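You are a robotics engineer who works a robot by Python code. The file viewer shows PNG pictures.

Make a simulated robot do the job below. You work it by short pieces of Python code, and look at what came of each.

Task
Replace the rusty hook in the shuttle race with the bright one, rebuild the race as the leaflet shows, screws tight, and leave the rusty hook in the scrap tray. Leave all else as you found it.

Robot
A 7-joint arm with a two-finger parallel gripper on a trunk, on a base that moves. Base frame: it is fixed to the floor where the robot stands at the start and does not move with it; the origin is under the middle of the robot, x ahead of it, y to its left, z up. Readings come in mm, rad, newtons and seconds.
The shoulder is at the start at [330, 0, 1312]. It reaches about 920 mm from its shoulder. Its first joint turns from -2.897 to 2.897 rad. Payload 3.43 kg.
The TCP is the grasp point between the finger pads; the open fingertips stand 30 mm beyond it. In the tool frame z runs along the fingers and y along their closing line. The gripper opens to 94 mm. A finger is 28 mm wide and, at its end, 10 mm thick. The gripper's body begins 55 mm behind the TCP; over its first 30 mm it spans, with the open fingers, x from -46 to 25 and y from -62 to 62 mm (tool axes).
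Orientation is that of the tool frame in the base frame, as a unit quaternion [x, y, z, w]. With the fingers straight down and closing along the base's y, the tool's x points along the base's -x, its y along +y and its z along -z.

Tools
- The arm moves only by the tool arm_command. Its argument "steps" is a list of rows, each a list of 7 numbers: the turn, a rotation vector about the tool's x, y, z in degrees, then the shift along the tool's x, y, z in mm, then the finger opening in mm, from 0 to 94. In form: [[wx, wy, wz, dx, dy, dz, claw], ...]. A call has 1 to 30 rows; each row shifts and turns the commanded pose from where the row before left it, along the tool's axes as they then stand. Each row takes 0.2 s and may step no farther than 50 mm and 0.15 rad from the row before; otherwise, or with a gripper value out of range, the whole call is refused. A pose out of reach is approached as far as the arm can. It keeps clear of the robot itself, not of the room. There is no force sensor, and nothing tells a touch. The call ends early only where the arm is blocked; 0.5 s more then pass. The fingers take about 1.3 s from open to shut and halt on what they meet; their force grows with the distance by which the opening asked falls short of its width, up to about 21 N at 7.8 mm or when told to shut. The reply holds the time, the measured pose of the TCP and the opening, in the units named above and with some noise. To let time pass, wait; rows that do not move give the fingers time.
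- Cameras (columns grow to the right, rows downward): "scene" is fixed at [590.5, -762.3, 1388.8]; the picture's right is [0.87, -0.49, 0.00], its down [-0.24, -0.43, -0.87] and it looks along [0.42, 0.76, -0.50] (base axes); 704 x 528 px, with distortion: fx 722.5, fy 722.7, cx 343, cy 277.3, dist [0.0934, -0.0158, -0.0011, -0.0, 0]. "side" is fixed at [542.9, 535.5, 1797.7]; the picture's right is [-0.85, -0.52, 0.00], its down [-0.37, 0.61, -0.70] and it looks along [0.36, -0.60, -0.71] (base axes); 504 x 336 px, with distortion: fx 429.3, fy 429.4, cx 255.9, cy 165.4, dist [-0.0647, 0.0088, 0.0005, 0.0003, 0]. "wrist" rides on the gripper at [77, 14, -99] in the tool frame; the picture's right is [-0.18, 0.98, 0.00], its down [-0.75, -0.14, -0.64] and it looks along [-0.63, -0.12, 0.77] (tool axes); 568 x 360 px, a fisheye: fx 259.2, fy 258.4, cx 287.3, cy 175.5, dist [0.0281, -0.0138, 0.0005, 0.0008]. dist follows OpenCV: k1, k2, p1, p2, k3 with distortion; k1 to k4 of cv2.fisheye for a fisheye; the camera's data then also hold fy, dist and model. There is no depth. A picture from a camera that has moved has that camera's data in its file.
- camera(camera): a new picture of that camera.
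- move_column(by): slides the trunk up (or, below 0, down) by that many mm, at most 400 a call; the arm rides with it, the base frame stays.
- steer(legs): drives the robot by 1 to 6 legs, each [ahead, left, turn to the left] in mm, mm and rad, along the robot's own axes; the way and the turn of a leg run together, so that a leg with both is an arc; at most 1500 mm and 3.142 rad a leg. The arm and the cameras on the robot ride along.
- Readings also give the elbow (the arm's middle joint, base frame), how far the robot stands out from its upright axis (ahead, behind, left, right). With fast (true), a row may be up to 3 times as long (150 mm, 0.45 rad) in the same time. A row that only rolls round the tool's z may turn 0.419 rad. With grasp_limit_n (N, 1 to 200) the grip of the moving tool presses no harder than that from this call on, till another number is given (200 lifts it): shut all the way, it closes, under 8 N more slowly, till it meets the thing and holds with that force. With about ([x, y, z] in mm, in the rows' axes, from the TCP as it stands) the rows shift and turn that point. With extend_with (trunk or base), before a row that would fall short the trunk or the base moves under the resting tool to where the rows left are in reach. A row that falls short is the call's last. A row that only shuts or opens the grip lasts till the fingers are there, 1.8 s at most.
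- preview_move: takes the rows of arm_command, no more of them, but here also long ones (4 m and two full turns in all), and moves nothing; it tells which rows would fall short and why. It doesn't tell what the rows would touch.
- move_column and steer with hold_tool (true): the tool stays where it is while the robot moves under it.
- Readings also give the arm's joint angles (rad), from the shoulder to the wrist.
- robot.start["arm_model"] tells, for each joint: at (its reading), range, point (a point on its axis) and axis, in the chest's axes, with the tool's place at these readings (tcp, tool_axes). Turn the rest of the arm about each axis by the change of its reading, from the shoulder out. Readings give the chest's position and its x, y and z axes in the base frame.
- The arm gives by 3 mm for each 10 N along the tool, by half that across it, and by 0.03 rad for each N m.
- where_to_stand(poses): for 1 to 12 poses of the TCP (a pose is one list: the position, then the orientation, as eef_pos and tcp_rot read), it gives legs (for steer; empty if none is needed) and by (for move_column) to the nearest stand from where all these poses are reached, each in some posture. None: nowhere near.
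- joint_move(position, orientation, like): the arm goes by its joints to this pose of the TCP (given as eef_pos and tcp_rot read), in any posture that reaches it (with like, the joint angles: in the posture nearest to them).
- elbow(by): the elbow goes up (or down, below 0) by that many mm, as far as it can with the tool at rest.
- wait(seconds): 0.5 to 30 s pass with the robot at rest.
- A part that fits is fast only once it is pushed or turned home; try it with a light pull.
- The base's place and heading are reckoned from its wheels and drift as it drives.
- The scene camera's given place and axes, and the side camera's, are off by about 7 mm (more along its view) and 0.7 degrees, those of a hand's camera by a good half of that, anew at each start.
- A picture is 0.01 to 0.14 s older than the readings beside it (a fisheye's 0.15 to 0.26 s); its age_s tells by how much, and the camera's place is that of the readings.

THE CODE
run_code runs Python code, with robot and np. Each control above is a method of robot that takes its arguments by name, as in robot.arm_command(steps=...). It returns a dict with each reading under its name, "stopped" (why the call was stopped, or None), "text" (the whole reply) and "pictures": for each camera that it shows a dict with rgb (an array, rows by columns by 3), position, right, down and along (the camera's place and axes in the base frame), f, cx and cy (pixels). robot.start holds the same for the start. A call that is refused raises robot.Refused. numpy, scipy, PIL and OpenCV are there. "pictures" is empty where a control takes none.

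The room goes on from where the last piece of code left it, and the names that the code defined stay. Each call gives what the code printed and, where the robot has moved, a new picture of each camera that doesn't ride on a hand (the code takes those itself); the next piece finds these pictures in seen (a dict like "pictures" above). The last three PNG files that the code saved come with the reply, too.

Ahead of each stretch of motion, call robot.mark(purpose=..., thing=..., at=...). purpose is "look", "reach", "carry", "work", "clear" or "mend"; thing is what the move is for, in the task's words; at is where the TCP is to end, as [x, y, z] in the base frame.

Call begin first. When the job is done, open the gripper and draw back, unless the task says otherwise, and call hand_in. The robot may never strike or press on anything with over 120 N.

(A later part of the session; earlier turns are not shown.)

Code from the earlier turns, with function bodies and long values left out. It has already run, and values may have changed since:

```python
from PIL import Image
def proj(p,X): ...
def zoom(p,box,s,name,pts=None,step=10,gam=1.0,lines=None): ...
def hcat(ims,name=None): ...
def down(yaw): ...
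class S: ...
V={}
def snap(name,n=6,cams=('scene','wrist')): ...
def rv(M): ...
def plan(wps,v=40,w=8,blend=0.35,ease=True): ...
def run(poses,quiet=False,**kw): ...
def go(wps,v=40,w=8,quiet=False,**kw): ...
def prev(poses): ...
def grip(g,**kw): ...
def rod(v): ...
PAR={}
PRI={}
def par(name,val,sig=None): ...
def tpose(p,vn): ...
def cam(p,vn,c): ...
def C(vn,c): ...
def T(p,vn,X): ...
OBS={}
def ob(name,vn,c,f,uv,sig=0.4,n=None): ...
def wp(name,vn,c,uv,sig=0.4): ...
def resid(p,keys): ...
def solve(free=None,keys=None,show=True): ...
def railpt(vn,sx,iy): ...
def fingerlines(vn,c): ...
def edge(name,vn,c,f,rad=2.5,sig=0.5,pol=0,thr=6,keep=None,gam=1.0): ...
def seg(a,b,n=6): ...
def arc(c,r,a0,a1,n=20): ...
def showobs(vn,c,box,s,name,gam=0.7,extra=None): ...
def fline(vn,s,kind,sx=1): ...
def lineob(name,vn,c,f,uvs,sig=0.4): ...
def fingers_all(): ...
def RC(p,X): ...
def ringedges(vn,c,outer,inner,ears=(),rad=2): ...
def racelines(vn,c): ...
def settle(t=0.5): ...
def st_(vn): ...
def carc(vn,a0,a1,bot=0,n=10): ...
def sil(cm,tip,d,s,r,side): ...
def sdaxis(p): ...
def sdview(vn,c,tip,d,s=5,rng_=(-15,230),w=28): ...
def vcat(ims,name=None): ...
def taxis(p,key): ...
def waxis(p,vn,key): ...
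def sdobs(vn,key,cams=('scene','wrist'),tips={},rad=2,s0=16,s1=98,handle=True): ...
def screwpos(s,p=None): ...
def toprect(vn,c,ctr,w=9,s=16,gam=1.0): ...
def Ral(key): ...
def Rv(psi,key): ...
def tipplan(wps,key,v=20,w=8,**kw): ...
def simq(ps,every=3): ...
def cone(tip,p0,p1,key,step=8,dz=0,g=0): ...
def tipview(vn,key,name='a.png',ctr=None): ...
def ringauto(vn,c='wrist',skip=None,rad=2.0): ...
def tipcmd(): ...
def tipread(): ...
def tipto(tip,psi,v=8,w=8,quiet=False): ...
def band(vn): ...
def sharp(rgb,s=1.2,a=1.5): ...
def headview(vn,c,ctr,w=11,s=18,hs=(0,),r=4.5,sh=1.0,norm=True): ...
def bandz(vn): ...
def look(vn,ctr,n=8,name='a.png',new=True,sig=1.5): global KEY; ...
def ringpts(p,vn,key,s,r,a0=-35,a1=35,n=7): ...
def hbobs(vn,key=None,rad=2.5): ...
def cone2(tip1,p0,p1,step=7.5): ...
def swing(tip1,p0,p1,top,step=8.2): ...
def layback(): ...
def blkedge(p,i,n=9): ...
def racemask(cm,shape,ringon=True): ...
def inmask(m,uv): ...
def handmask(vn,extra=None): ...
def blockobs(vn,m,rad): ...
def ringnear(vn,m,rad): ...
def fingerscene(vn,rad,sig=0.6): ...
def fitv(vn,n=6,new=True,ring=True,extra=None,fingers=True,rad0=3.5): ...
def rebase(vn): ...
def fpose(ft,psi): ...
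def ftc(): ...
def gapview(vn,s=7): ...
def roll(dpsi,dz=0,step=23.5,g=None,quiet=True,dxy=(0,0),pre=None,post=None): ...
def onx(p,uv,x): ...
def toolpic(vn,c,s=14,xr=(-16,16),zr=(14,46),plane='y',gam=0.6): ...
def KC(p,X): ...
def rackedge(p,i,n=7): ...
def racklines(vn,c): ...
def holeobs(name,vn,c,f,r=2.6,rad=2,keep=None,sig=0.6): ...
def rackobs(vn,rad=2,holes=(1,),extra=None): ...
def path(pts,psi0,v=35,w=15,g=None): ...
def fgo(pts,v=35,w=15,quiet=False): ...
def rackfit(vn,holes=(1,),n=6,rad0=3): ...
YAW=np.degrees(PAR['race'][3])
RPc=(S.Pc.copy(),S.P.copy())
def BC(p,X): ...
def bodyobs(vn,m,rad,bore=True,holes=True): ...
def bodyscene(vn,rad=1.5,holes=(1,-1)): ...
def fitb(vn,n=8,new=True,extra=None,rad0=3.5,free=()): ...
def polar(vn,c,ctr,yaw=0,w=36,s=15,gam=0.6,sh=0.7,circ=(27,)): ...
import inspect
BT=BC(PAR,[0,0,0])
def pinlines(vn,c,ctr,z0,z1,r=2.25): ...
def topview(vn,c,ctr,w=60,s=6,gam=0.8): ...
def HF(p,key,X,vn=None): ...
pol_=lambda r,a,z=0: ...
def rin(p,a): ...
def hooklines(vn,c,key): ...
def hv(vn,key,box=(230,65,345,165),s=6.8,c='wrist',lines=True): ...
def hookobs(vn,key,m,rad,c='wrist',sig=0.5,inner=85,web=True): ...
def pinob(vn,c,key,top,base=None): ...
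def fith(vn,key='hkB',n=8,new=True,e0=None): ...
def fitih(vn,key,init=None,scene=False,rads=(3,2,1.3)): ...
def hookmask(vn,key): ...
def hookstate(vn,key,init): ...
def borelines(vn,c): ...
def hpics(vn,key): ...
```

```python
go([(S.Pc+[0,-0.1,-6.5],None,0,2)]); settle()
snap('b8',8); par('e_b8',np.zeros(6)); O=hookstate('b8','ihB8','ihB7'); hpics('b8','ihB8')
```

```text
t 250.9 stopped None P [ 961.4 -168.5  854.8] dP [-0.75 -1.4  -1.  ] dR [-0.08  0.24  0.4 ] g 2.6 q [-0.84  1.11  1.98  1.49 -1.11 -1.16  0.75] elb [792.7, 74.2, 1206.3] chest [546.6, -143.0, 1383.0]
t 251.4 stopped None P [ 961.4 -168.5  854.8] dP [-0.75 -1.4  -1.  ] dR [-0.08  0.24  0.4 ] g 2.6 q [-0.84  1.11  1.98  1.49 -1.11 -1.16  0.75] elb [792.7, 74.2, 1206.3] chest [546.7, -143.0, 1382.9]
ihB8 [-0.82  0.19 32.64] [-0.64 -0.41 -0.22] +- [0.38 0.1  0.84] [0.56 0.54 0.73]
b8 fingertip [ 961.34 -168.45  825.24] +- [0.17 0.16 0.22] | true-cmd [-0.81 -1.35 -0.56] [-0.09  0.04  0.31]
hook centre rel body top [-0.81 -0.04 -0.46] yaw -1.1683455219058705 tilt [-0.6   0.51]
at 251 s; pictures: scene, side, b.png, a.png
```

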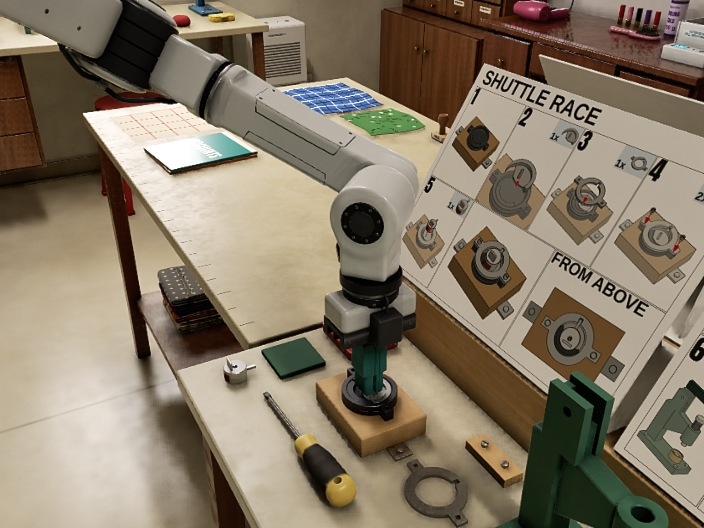

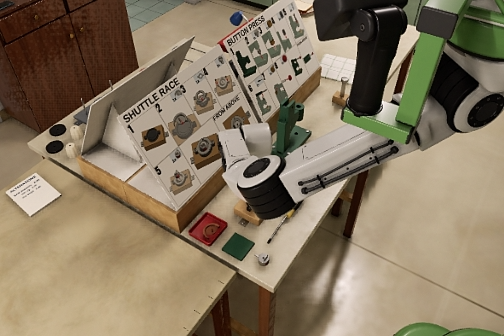

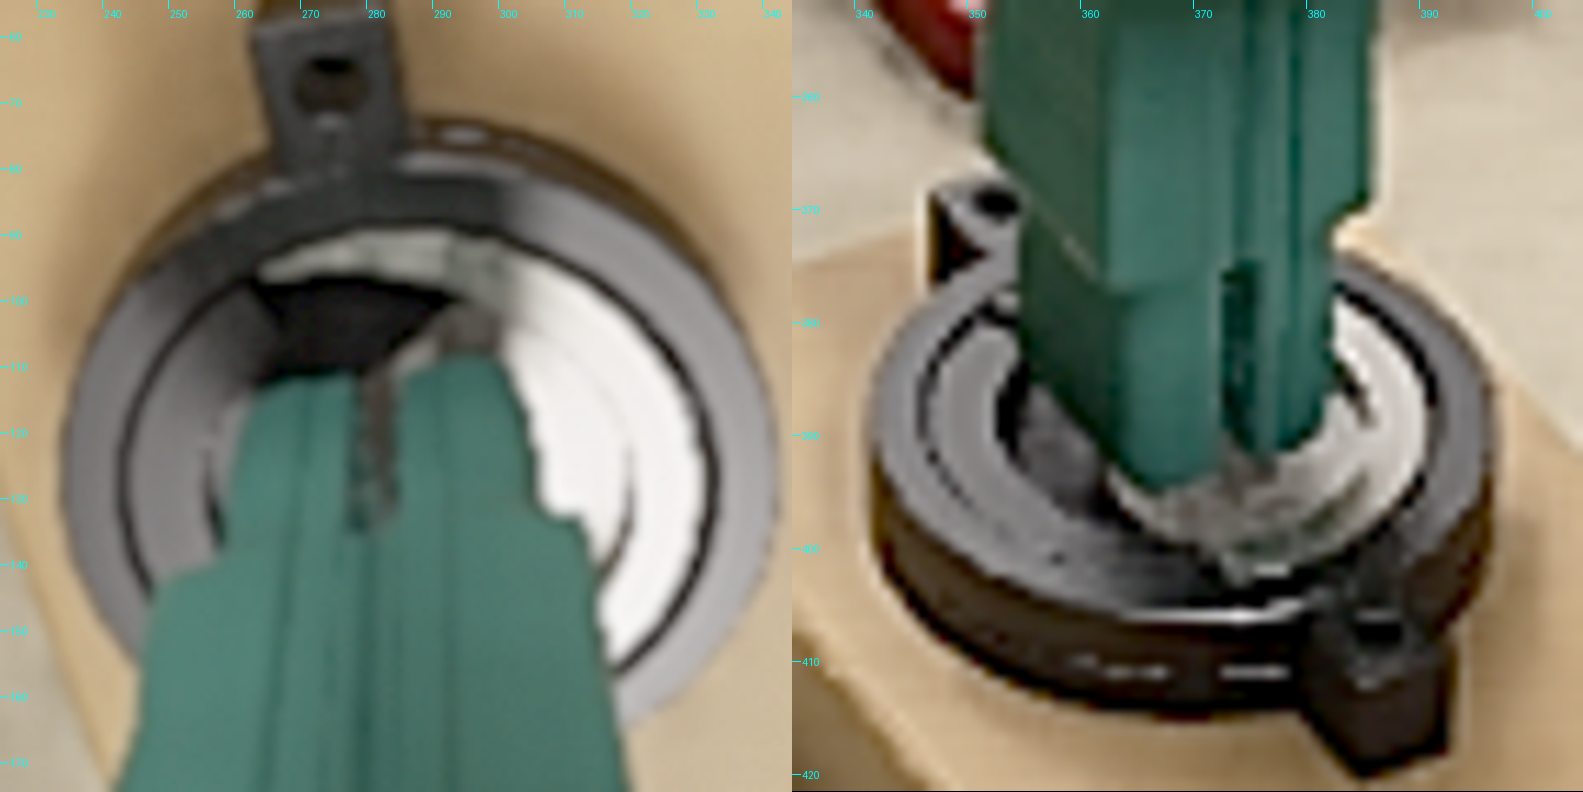

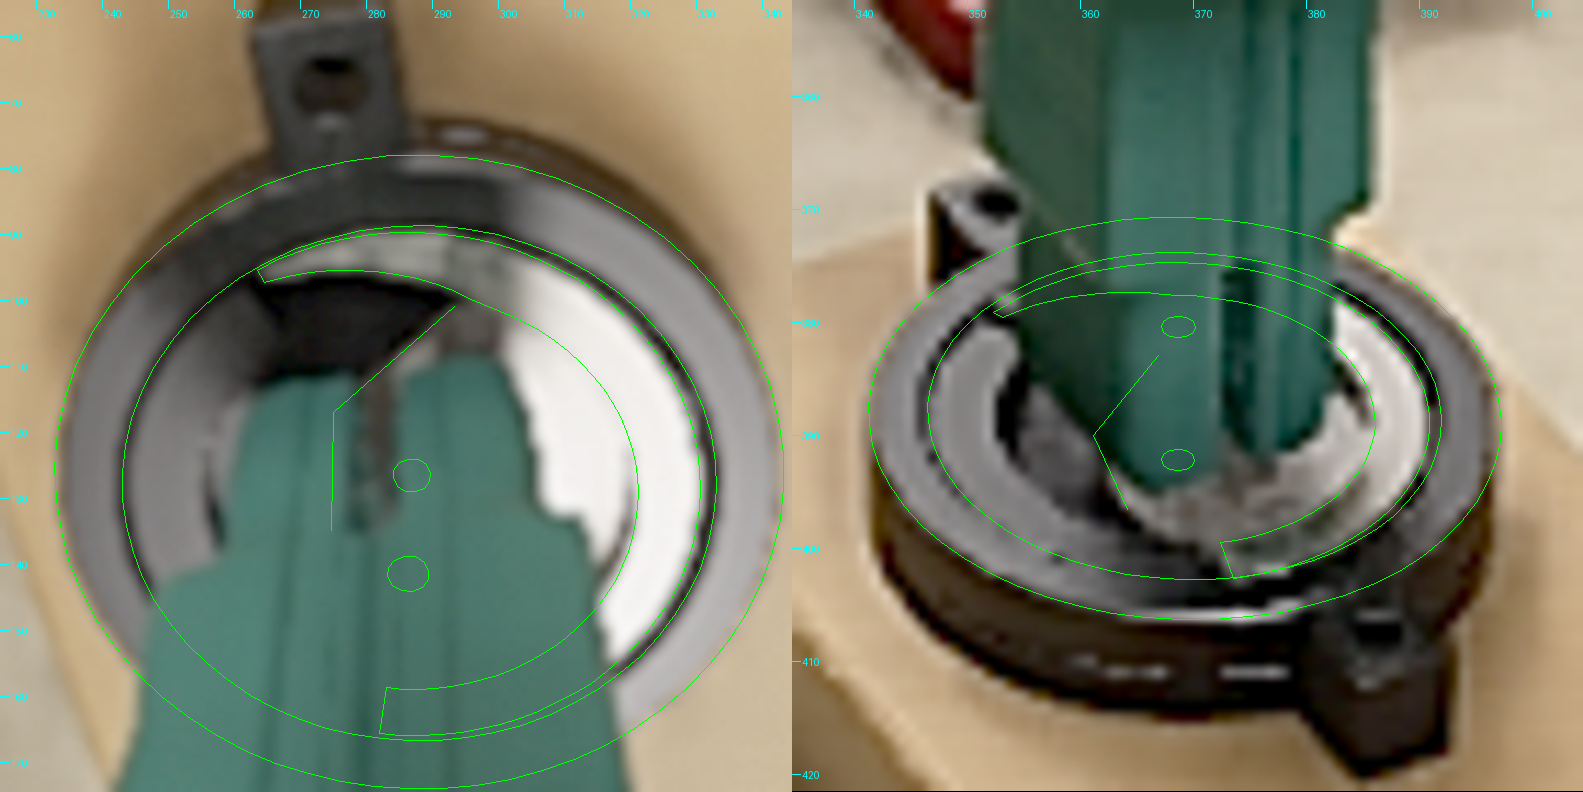

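```python
robot.mark(purpose="work",thing="bright hook",at=[962.1,-168.5,855.2])
go([(S.Pc+[0.7,0,-1.8],None,0,1.5)]); settle()
snap('b9',8); par('e_b9',np.zeros(6)); O=hookstate('b9','ihB9','ihB8'); hpics('b9','ihB9')
print(RPc)
```

```text
t 252.1 stopped None P [ 961.7 -168.2  854.8] dP [-1.15 -1.1   0.8 ] dR [-0.16  0.33  0.4 ] g 2.6 q [-0.84  1.11  1.98  1.48 -1.11 -1.16  0.75] elb [792.7, 74.2, 1206.3] chest [546.4, -143.1, 1383.1]
t 252.6 stopped None P [ 961.8 -168.2  854.8] dP [-1.05 -1.1   0.8 ] dR [-0.16  0.33  0.4 ] g 2.6 q [-0.84  1.11  1.98  1.48 -1.11 -1.16  0.75] elb [791.1, 75.3, 1204.0] chest [546.4, -143.1, 1383.0]
ihB9 [-0.79  0.08 32.5 ] [-0.82 -0.42  0.08] +- [0.37 0.1  0.81] [0.54 0.53 0.72]
b9 fingertip [ 961.64 -168.3   825.19] +- [0.17 0.16 0.22] | true-cmd [-1.21 -1.2   1.19] [-0.19  0.06  0.3 ]
hook centre rel body top [-0.61  0.14 -0.38] yaw -1.4680665087897784 tilt [-0.75  0.63]
(array([ 960. , -310. ,  810.9]), array([ 961.6, -312.4,  810.2]))
at 253 s; pictures: scene, side, b.png, a.png
```

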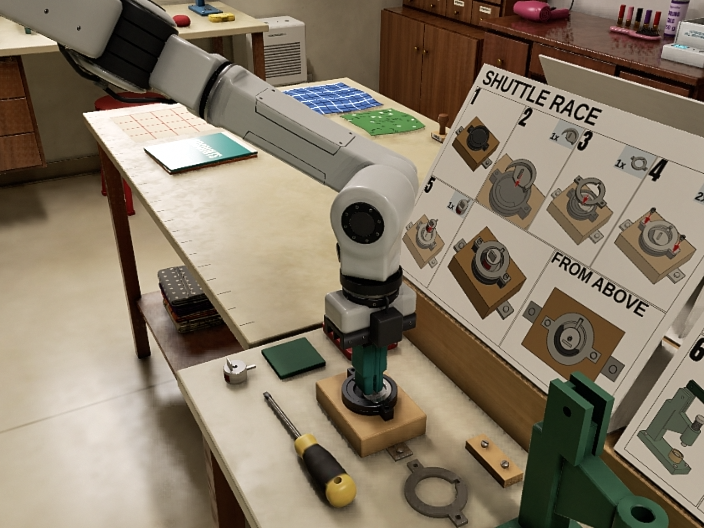

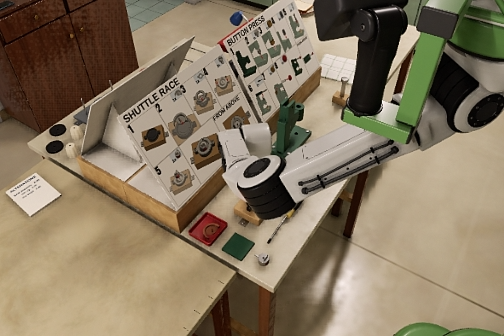

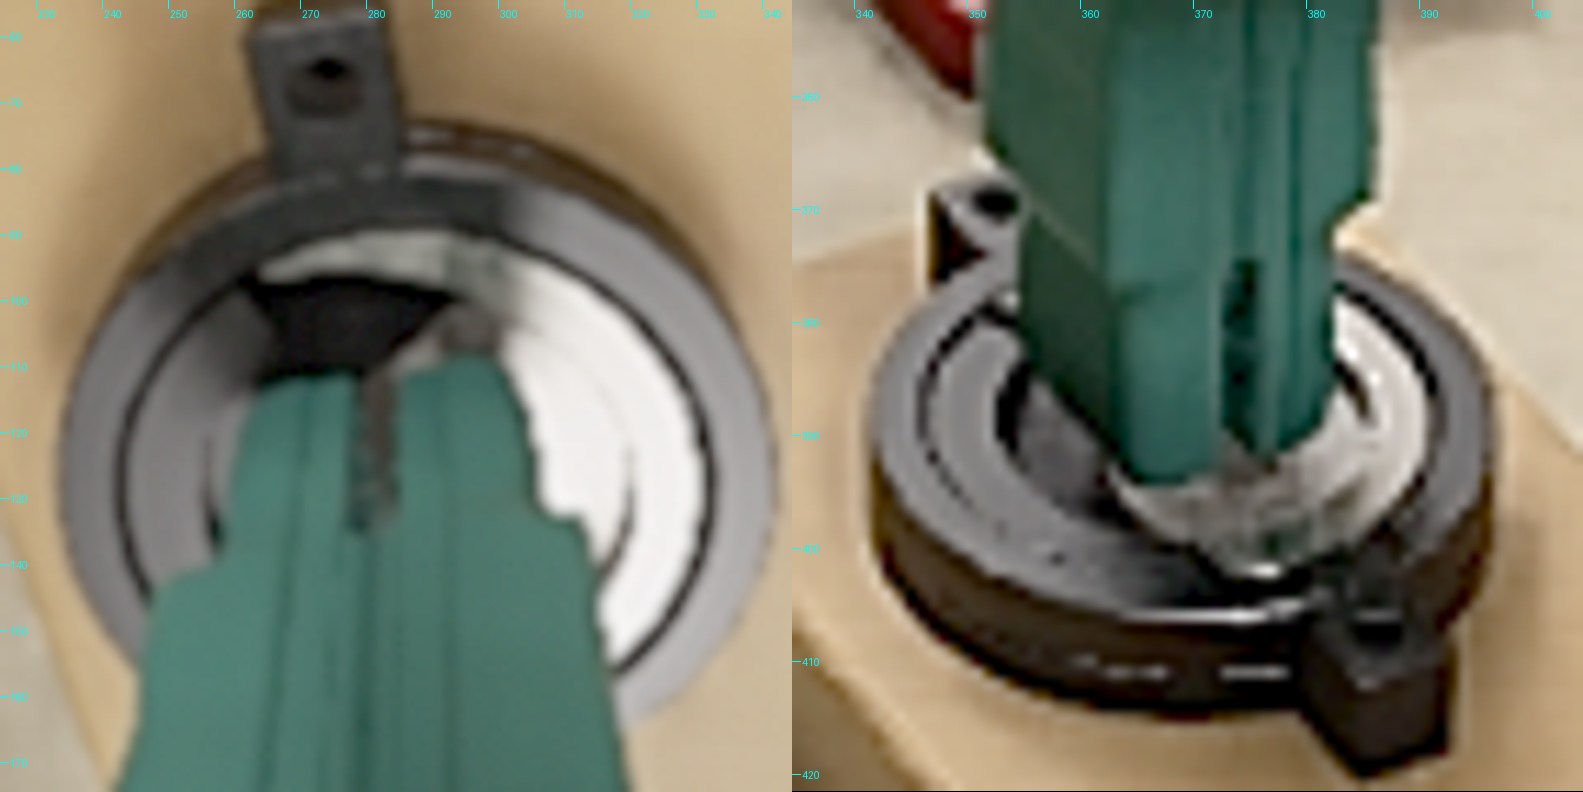

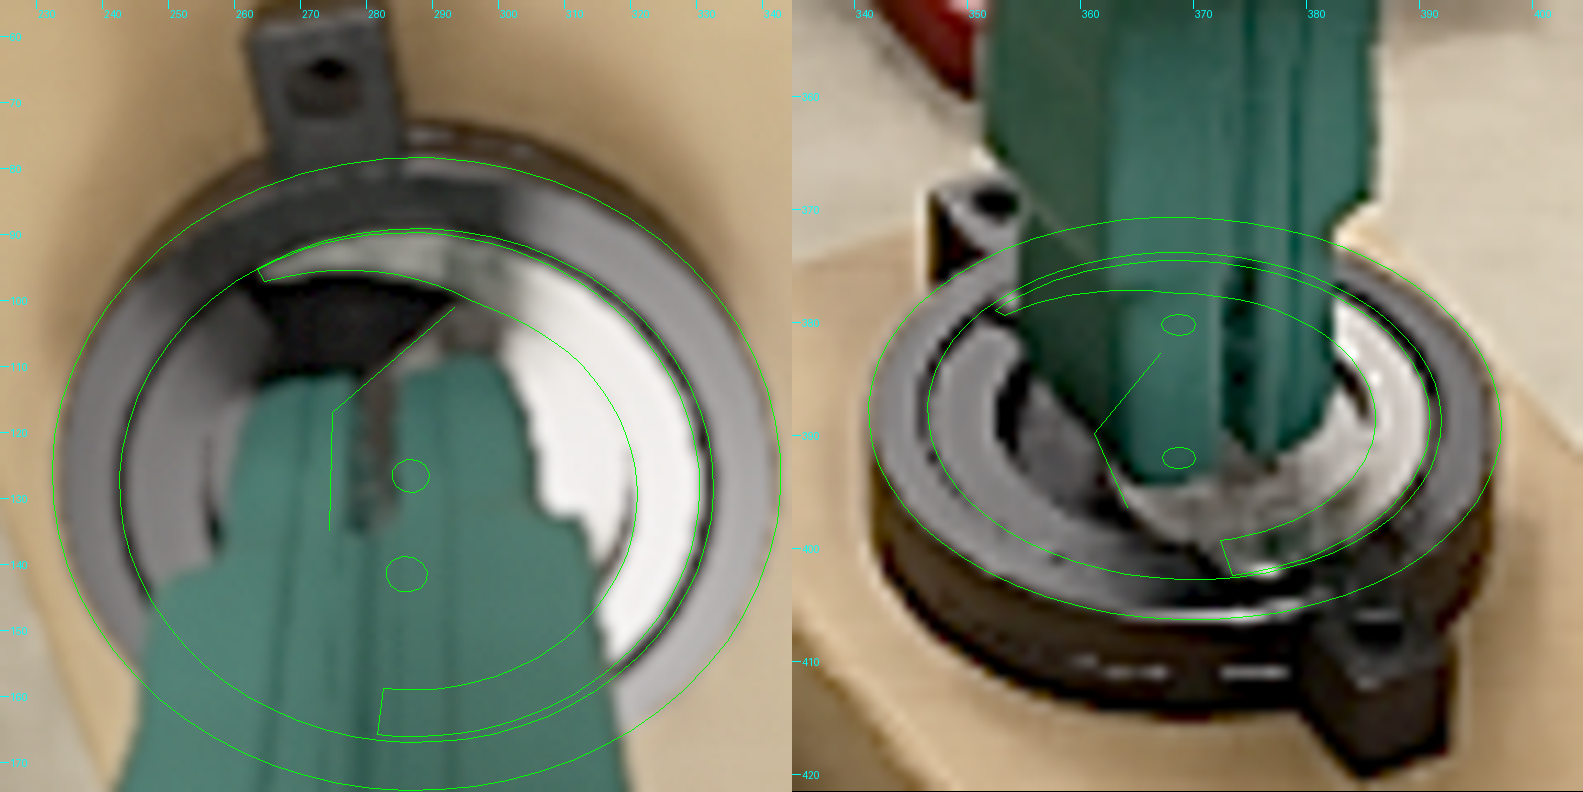

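```python
robot.mark(purpose="clear",thing="bright hook",at=[962,-169,875])
run([(S.Pc+[0.3,0,1.6],S.Rc,0),(S.Pc+[0.3,0,2.0],S.Rc,14)],quiet=True)
p0=ftc()
fgo([(p0+[0,0,18],-91.7,16,12)],quiet=True)
robot.mark(purpose="reach",thing="race ring",at=[960.3,-310.5,811])
fgo([([961,-225,850],-91.7,60,30),([960.3,-300,825],-91.7,80,30),([960.3,-309.3,796],-91.7,80,20)]); settle()
snap('k5',8)
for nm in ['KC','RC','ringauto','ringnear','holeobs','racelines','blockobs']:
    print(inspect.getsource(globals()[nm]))
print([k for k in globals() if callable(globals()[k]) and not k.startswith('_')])
print([ (k,PAR[k]) for k in PAR if k[:2] in('k_','kd','rd') or k.startswith('ring')])
Image.fromarray(V['k5']['wrist']['rgb']).resize((1136,720),Image.BICUBIC).save('a.png')
hcat([polar('k5','scene',BT,YAW,w=36,s=11,gam=0.8),zoom(V['k5']['scene'],(335,352,405,422),11.3,None,gam=0.7)],'b.png')
```

```text
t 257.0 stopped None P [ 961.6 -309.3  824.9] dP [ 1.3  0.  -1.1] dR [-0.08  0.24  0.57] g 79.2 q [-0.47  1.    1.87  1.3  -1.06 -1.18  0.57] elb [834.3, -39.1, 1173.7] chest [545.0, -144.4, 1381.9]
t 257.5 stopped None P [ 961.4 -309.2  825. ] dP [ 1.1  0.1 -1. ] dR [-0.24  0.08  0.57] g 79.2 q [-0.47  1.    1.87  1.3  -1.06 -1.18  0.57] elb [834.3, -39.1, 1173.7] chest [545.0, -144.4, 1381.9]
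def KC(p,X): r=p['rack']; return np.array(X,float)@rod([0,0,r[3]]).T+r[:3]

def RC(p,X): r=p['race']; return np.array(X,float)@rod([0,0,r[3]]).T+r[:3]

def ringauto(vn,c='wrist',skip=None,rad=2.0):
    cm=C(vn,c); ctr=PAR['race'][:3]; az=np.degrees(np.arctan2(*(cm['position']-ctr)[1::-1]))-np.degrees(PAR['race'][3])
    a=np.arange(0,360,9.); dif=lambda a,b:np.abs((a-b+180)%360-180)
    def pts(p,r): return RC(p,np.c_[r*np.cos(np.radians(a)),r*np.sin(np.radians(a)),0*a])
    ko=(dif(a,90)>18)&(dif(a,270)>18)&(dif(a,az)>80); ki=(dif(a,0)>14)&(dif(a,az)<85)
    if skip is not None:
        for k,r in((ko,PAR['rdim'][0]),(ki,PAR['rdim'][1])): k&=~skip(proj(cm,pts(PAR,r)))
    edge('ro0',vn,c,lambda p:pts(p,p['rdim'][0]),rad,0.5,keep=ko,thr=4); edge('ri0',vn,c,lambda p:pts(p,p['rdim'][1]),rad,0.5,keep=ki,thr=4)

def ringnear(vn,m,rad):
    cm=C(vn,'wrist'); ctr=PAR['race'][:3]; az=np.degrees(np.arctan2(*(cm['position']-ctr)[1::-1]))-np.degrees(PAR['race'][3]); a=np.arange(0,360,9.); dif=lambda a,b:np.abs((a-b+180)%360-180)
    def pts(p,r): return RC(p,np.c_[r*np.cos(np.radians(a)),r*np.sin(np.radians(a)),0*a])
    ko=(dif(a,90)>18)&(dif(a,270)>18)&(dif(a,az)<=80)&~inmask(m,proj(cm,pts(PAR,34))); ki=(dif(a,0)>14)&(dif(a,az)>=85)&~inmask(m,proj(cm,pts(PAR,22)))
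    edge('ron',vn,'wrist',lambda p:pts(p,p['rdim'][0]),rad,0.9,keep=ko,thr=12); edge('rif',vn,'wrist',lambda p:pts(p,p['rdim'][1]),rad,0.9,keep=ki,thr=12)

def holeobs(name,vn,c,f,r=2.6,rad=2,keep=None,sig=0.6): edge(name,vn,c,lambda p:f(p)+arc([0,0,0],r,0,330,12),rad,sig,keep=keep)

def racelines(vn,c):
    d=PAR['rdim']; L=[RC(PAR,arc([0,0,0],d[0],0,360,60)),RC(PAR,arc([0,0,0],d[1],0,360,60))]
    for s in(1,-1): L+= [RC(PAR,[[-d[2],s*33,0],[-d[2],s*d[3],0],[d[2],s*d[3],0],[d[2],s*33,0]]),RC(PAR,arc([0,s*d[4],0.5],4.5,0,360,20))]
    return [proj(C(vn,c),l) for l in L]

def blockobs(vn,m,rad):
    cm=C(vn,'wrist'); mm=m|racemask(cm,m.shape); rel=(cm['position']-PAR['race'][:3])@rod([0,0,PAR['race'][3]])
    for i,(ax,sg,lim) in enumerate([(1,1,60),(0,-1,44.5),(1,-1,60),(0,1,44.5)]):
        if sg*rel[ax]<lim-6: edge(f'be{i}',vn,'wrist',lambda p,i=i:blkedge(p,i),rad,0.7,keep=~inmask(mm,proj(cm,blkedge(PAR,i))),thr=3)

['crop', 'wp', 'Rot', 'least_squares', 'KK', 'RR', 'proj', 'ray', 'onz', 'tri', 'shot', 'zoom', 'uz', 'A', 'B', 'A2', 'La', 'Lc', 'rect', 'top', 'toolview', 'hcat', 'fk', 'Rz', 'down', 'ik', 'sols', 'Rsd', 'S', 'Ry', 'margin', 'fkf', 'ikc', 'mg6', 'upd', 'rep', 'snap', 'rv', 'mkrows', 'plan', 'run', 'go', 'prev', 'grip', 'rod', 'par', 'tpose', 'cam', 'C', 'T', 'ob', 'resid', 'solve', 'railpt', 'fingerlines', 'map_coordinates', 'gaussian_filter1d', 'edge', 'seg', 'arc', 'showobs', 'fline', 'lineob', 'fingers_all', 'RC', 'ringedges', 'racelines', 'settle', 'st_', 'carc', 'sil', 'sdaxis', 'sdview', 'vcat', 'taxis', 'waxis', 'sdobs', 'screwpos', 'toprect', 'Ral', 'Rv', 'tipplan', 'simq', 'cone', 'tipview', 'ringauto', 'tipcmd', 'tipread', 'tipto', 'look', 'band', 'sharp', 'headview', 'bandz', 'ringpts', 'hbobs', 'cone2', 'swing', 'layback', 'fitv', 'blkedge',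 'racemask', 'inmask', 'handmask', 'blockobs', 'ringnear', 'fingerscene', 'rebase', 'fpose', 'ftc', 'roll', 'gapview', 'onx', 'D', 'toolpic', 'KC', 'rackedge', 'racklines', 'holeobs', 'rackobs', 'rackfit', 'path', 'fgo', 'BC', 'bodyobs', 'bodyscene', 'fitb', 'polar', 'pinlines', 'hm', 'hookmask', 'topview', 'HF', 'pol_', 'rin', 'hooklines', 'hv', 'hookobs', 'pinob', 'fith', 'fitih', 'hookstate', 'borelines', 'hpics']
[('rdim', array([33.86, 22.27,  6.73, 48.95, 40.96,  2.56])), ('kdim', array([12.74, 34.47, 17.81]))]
at 257 s; pictures: scene, side, a.png, b.png
```

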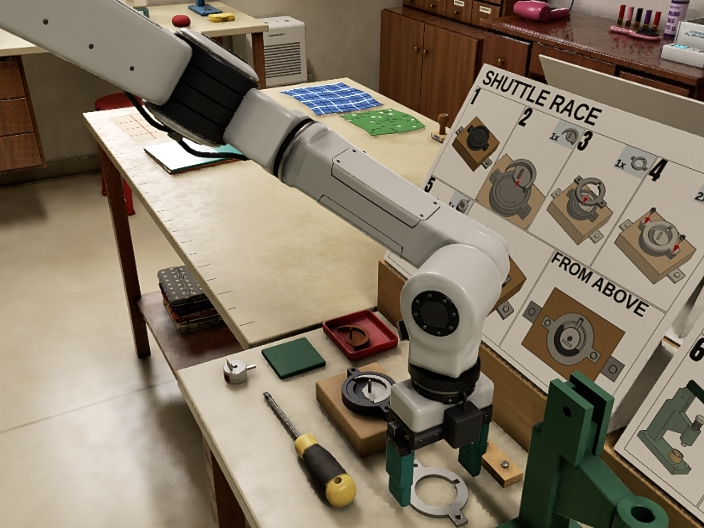

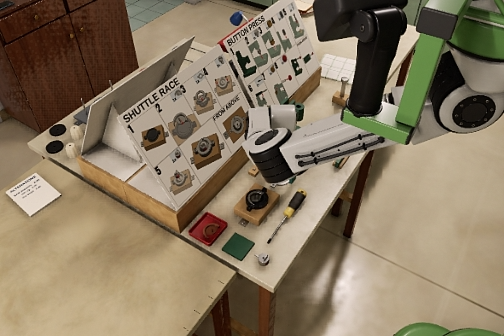

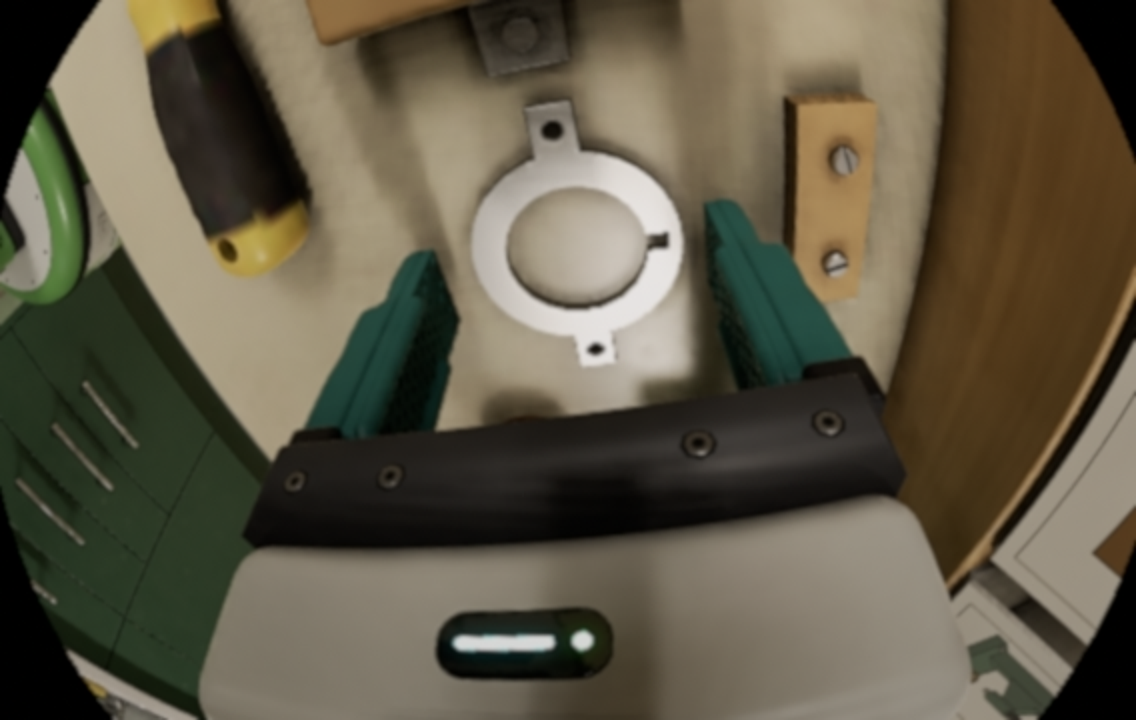

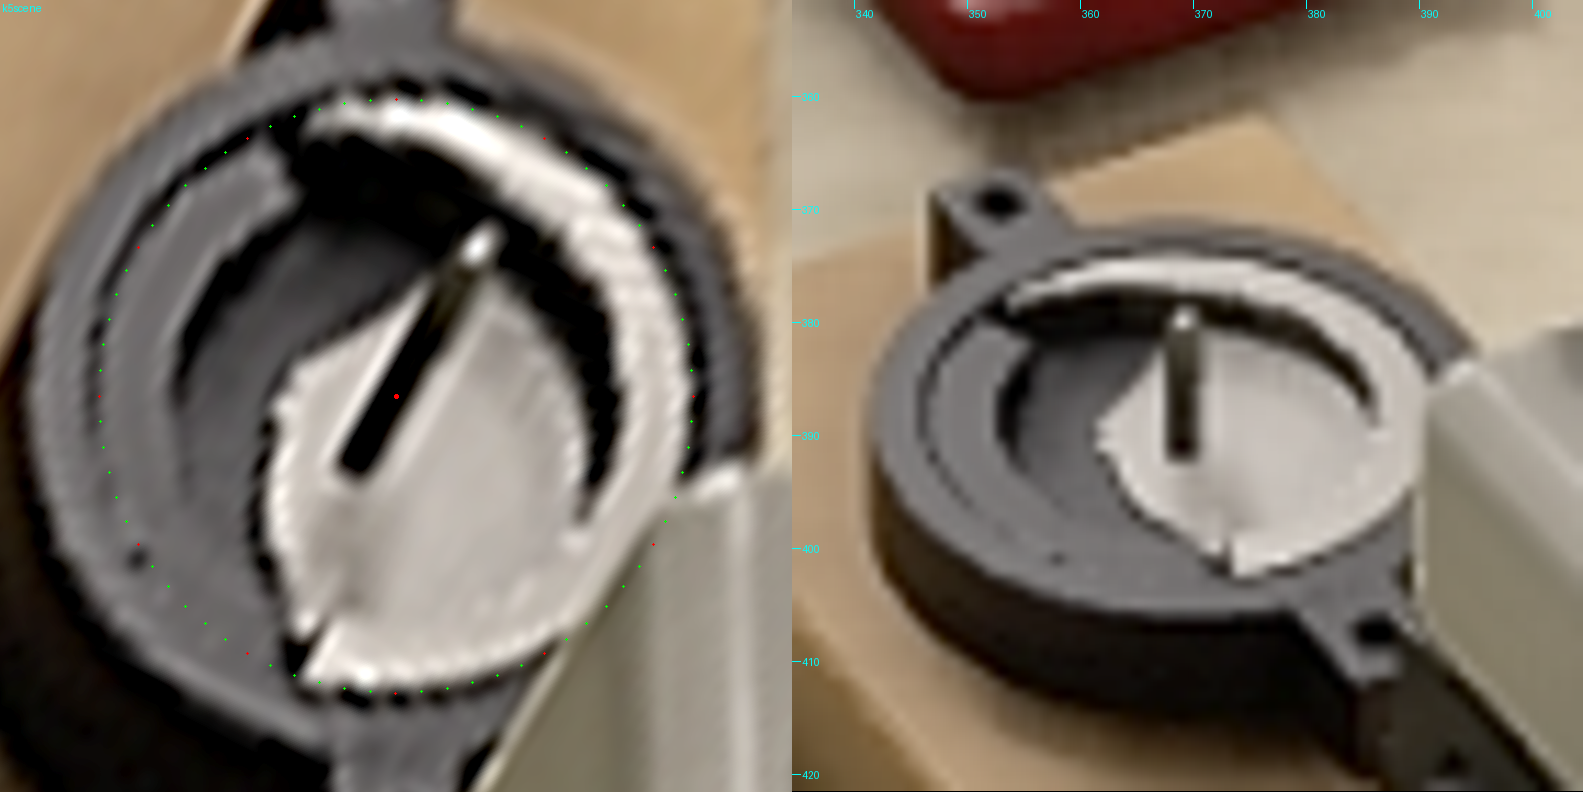

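```python
par('rg',[33.86,22.27,6.73,48.95,40.44,2.5],[.3,.3,.3,.5,.3,.3])
def ringlines(vn,c,key):
    d=PAR['rg']; a=np.arange(0,361,6.); L=[pol_(d[0],a),pol_(d[1],a)]
    for s in(1,-1): L+=[np.array([[-d[2],s*33,0],[-d[2],s*d[3],0],[d[2],s*d[3],0],[d[2],s*33,0]]),pol_(d[5],np.arange(0,361,20.))+[0,s*d[4],0]]
    return [proj(C(vn,c),HF(PAR,key,l,vn)) for l in L]
def ringobs(vn,key,m,rad,c='wrist',sig=0.5,holes=True):
    cm=C(vn,c); O=HF(PAR,key,[[0,0,0]],vn)[0]; ex=HF(PAR,key,[[1,0,0]],vn)[0]-O; ey=HF(PAR,key,[[0,1,0]],vn)[0]-O
    d=cm['position']-O; az=np.degrees(np.arctan2(d@ey,d@ex)); dif=lambda a,b:np.abs((a-b+180)%360-180)
    def E(name,fx,keep=None,sg=sig,thr=4,pol=0):
        f=lambda p:HF(p,key,fx(p),vn); k=np.ones(len(f(PAR)),bool) if m is None else ~inmask(m,proj(cm,f(PAR)))
        edge(name,vn,c,f,rad,sg,keep=k if keep is None else k&keep,thr=thr,gam=0.7,pol=pol)
    a=np.arange(0,360,7.5)
    E('rgo',lambda p:pol_(p['rg'][0],a),(dif(a,90)>17)&(dif(a,270)>17)&(dif(a,az)>75))
    E('rgi',lambda p:pol_(p['rg'][1],a),(dif(a,0)>14)&(dif(a,az)<85))
    for s in(1,-1):
        if holes: E(f'rgh{s}',lambda p,s=s:pol_(p['rg'][5],np.arange(0,360,30.))+[0,s*p['rg'][4],0])
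        for sx in(1,-1):
            if c=='wrist' or sx*(d@ex)<0: E(f'rge{s}{sx}',lambda p,s=s,sx=sx:seg([sx*p['rg'][2],s*37,0],[sx*p['rg'][2],s*46,0],5),sg=sig*1.3)
        if s*(d@ey)<48: E(f'rgt{s}',lambda p,s=s:seg([-4,s*p['rg'][3],0],[4,s*p['rg'][3],0],4))
par('e_k5',[-0.7,0,0,0,0,0],[1.5,1.5,1.5,.004,.004,.004])
par('rgT',[960.3,-310.5,784.9,0,0,np.radians(-2)],[3,3,.5,.003,.003,.1])
for rad in(4,2.5,1.5,1.3):
    ringobs('k5','rgT',handmask('k5'),rad); ringobs('b9','rgT',None,min(rad,2),'scene',sig=0.6); fingerscene('k5',min(rad,2))
    solve(['rgT','e_k5']+(['rg'] if rad<2 else []),[k for k in OBS if k[1]=='k5' or k[0][:2]=='rg'],show=False)
print(PAR['rg'],PAR['rgT'][:3],np.degrees(PAR['rgT'][3:]),PAR['e_k5'],S.sd)
P,R=tpose(PAR,'k5'); ft=P+R@[0,0,30.]; print('ft',ft,'true-cmd',ft-ftc(),'rel',ft-PAR['rgT'][:3])
hcat([zoom(V['k5']['wrist'],(215,40,365,190),5.3,None,lines=ringlines('k5','wrist','rgT')),zoom(V['k5']['scene'],(385,428,490,528),7.9,None,lines=ringlines('k5','scene','rgT')+fingerlines('k5','scene'))],'a.png')
hcat([showobs('k5','wrist',(215,40,365,190),5.3,None),showobs('b9','scene',(385,428,490,528),7.9,None)],'b.png')
```

```text
[33.9  22.53  6.39 48.37 40.52  2.57] [ 960.79 -310.38  785.  ] [ 0.03 -0.07 -2.09] [-1.26  0.96  0.98 -0.    0.   -0.  ] {'rgT': array([0.28, 0.34, 0.44, 0.  , 0.  , 0.  ]), 'e_k5': array([0.29, 0.37, 0.47, 0.  , 0.  , 0.  ]), 'rg': array([0.09, 0.08, 0.09, 0.24, 0.1 , 0.06])}
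ft [ 960.09 -308.4   795.98] true-cmd [-0.21  0.9  -0.02] rel [-0.71  1.97 10.98]
at 257 s; pictures: a.png, b.png
```

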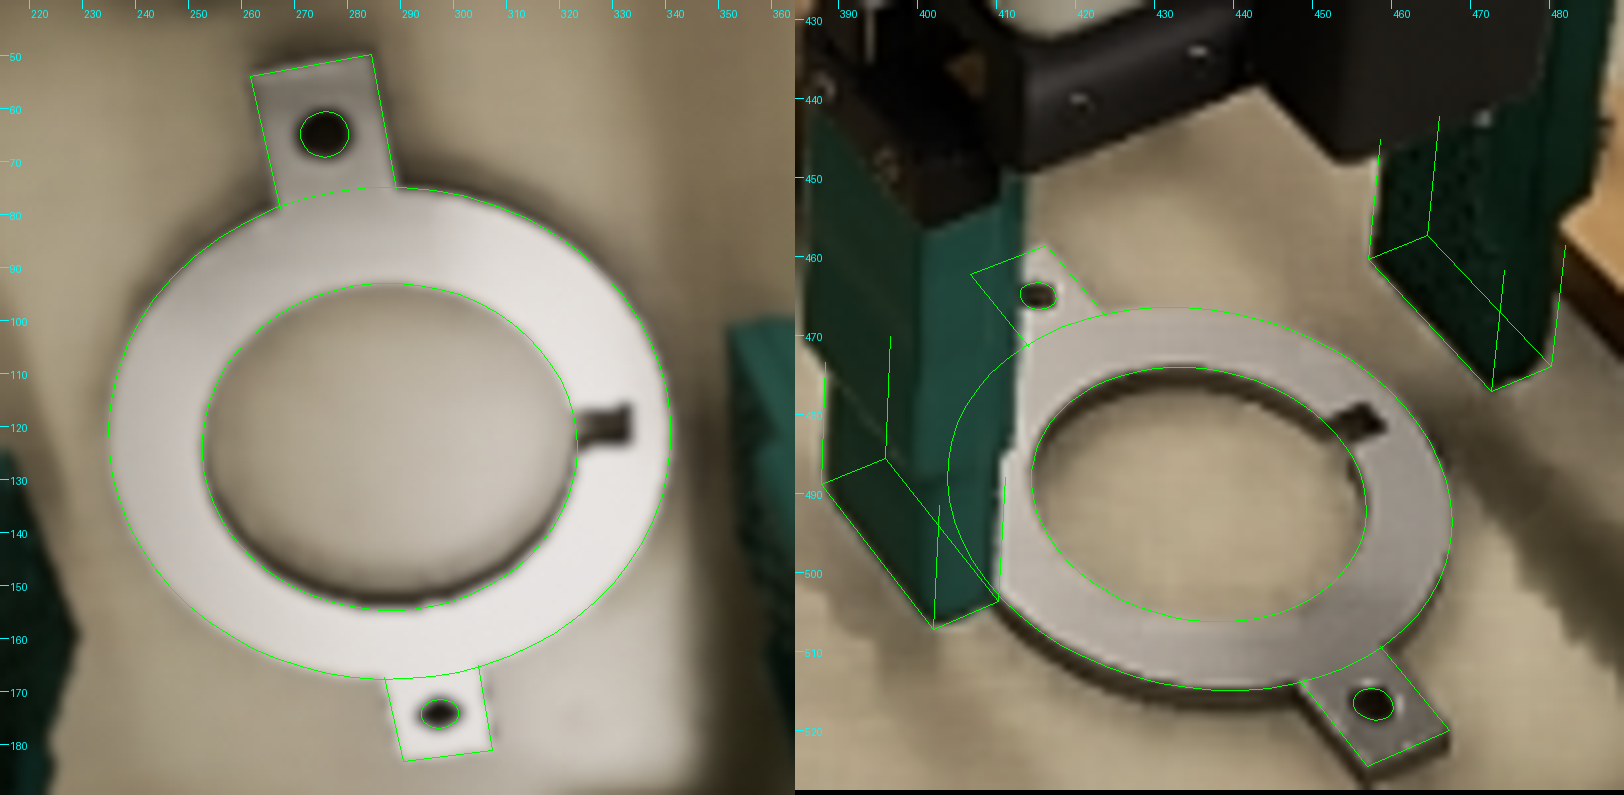

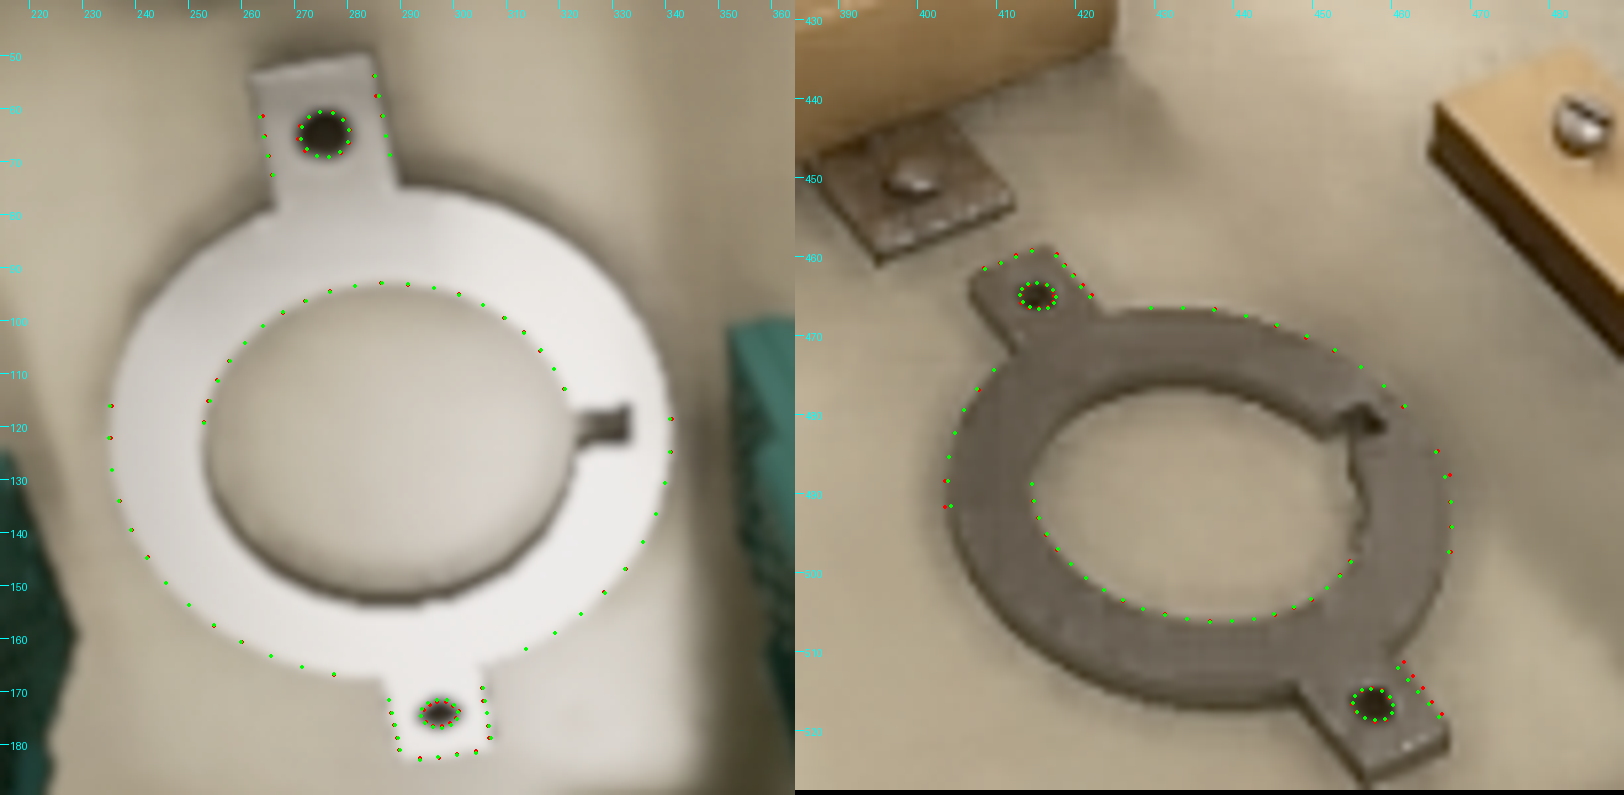

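```python
def fitr(vn,key='rgT',n=8,new=True):
    if new: snap(vn,n)
    par('e_'+vn,np.zeros(6),[1.5,1.5,1.5,.004,.004,.004]); PAR['e_'+vn][:3]=[-1,0.7,0.7]
    for k in [k for k in OBS if k[1]==vn]: del OBS[k]
    for rad in (3.5,2,1.4):
        ringobs(vn,key,handmask(vn),rad); fingerscene(vn,min(rad,2)); solve(['e_'+vn],[k for k in OBS if k[1]==vn],show=False)
    P,R=tpose(PAR,vn); ft=P+R@[0,0,30.]; S.off=ft-(V[vn]['Pc']+V[vn]['Rc']@[0,0,30.]); print(vn,'ft',ft,'rel ring',ft-PAR[key][:3],'+-',S.sd['e_'+vn][:3],'true-cmd',S.off,np.degrees(rv(R@down(-90+np.degrees(PAR[key][5])).T))); return ft
fgo([(ftc()+[0.6,-1.5,-7],-92.3,78),(ftc()+[0.6,-1.5,-14.4],-92.3,76)],v=7); settle()
ft=fitr('k6')
hcat([zoom(V['k6']['wrist'],(205,45,375,215),4.6,None,lines=ringlines('k6','wrist','rgT')),zoom(V['k6']['scene'],(385,428,490,528),7.9,None,lines=ringlines('k6','scene','rgT')+fingerlines('k6','scene'))],'a.png')
```

```text
t 258.5 stopped None P [ 962.  -311.3  811.4] dP [ 1.1 -0.5 -0.2] dR [-0.16  0.    0.52] g 76.3 q [-0.46  0.97  1.86  1.25 -1.05 -1.16  0.6 ] elb [830.3, -43.0, 1166.9] chest [545.0, -144.4, 1382.0]
t 259.0 stopped None P [ 961.8 -311.4  811.3] dP [ 0.9 -0.6 -0.3] dR [-0.16  0.    0.52] g 76.5 q [-0.46  0.97  1.86  1.25 -1.04 -1.16  0.59] elb [830.3, -43.0, 1166.9] chest [545.0, -144.3, 1381.9]
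k6 ft [ 960.78 -310.02  781.31] rel ring [-0.01  0.36 -3.69] +- [0.1  0.1  0.18] true-cmd [-0.12  0.78 -0.29] [-0.3   0.06  0.32]
at 259 s; pictures: scene, side, a.png
```

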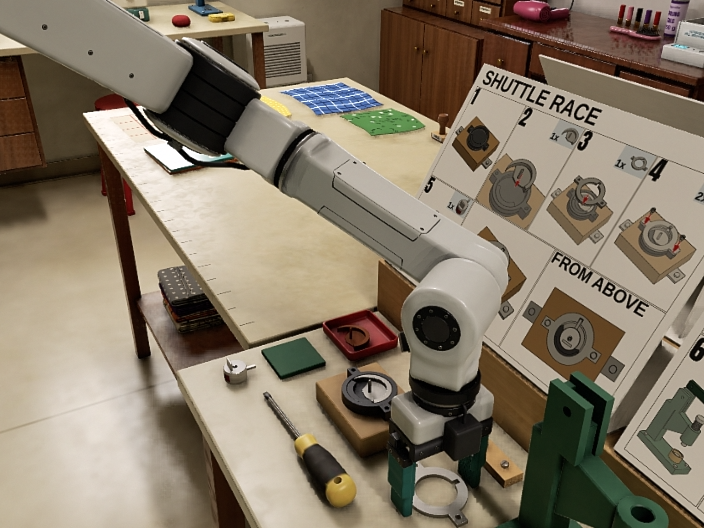

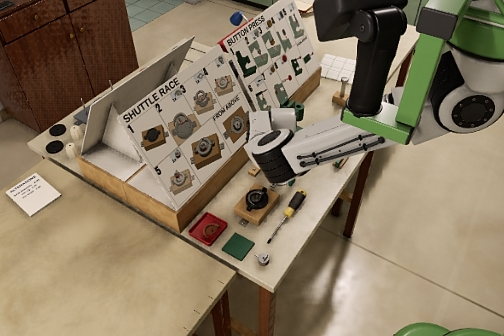

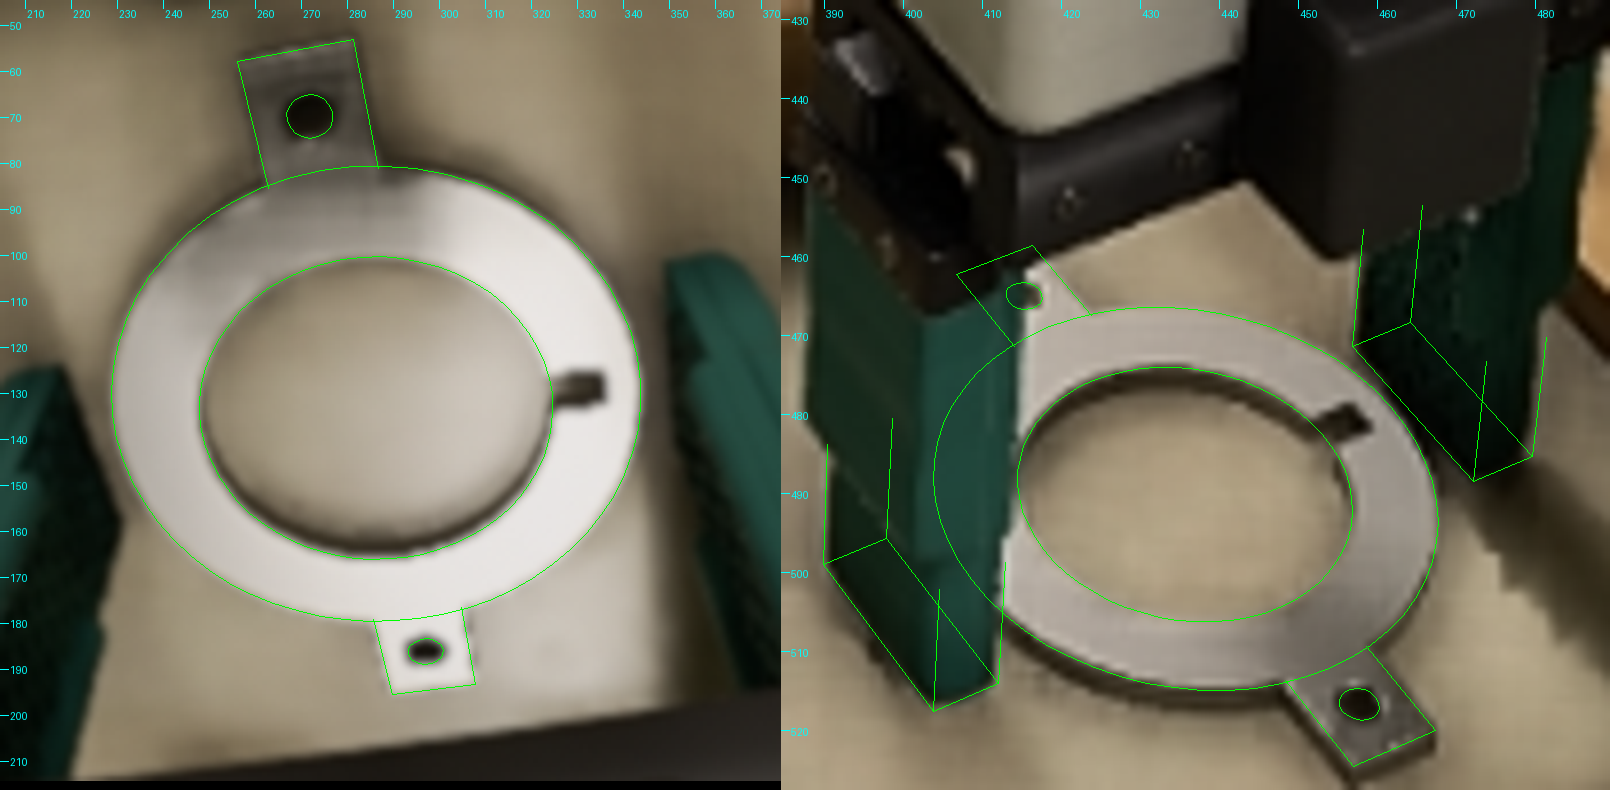

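```python
grip(0); 
robot.mark(purpose="carry",thing="race ring",at=[962.3,-169.2,854])
p0=ftc()
fgo([(p0+[0,0,8],-92.3,0,6),(p0+[0,4,30],-92.3,0,20)]); settle()
snap('k7',8); par('e_k7',np.zeros(6),[1.5,1.5,1.5,.004,.004,.004])
def fitihr(vn,key,init=None,rads=(3,2,1.3),holes=True):
    h0=np.array([0,0,26.3,0,0,0.]) if init is None else PAR[init].copy()
    par(key,h0,[1.5,0.5,1.0,.02,.01,.05]); PRI[key][0][1]=0
    for k in [k for k in OBS if k[1]==vn and k[0][:2]=='rg']: del OBS[k]
    for rad in rads:
        ringobs(vn,key,handmask(vn),rad,holes=holes); solve([key],[k for k in OBS if k[1]==vn and k[0][:2]=='rg'],show=False)
    h=PAR[key]; print(key,h[:3],np.degrees(h[3:]),'+-',S.sd[key][:3],np.degrees(S.sd[key][3:]))
fitihr('k7','ihK7')
hcat([zoom(V['k7']['wrist'],(205,45,375,215),4.6,None,lines=ringlines('k7','wrist','ihK7')),zoom(V['k7']['scene'],(380,410,490,520),7.1,None,lines=ringlines('k7','scene','ihK7'))],'a.png')
```

```text
t 260.3 stopped None P [ 961.7 -311.3  811.4] dP [ 0.8 -0.5 -0.2] dR [-0.08 -0.08  0.52] g 67.2 q [-0.46  0.97  1.86  1.25 -1.04 -1.16  0.59] elb [830.3, -43.0, 1166.9] chest [545.0, -144.4, 1381.9]
t 261.5 stopped None P [ 963.6 -307.2  841.2] dP [ 2.7 -0.4 -0.4] dR [-0.08 -0.08  0.52] g 67.1 q [-0.48  1.03  1.87  1.34 -1.07 -1.2   0.56] elb [839.0, -31.8, 1183.7] chest [545.0, -144.4, 1382.2]
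t 262.0 stopped None P [ 963.6 -307.3  840.9] dP [ 2.7 -0.5 -0.7] dR [-0.08 -0.08  0.52] g 67.2 q [-0.48  1.03  1.87  1.34 -1.07 -1.2   0.56] elb [839.0, -31.8, 1183.7] chest [545.0, -144.4, 1382.3]
ihK7 [ 0.06  0.18 25.59] [-0.27  0.66  0.43] +- [0.22 0.08 0.44] [0.4  0.35 0.11]
at 262 s; pictures: scene, side, a.png
```

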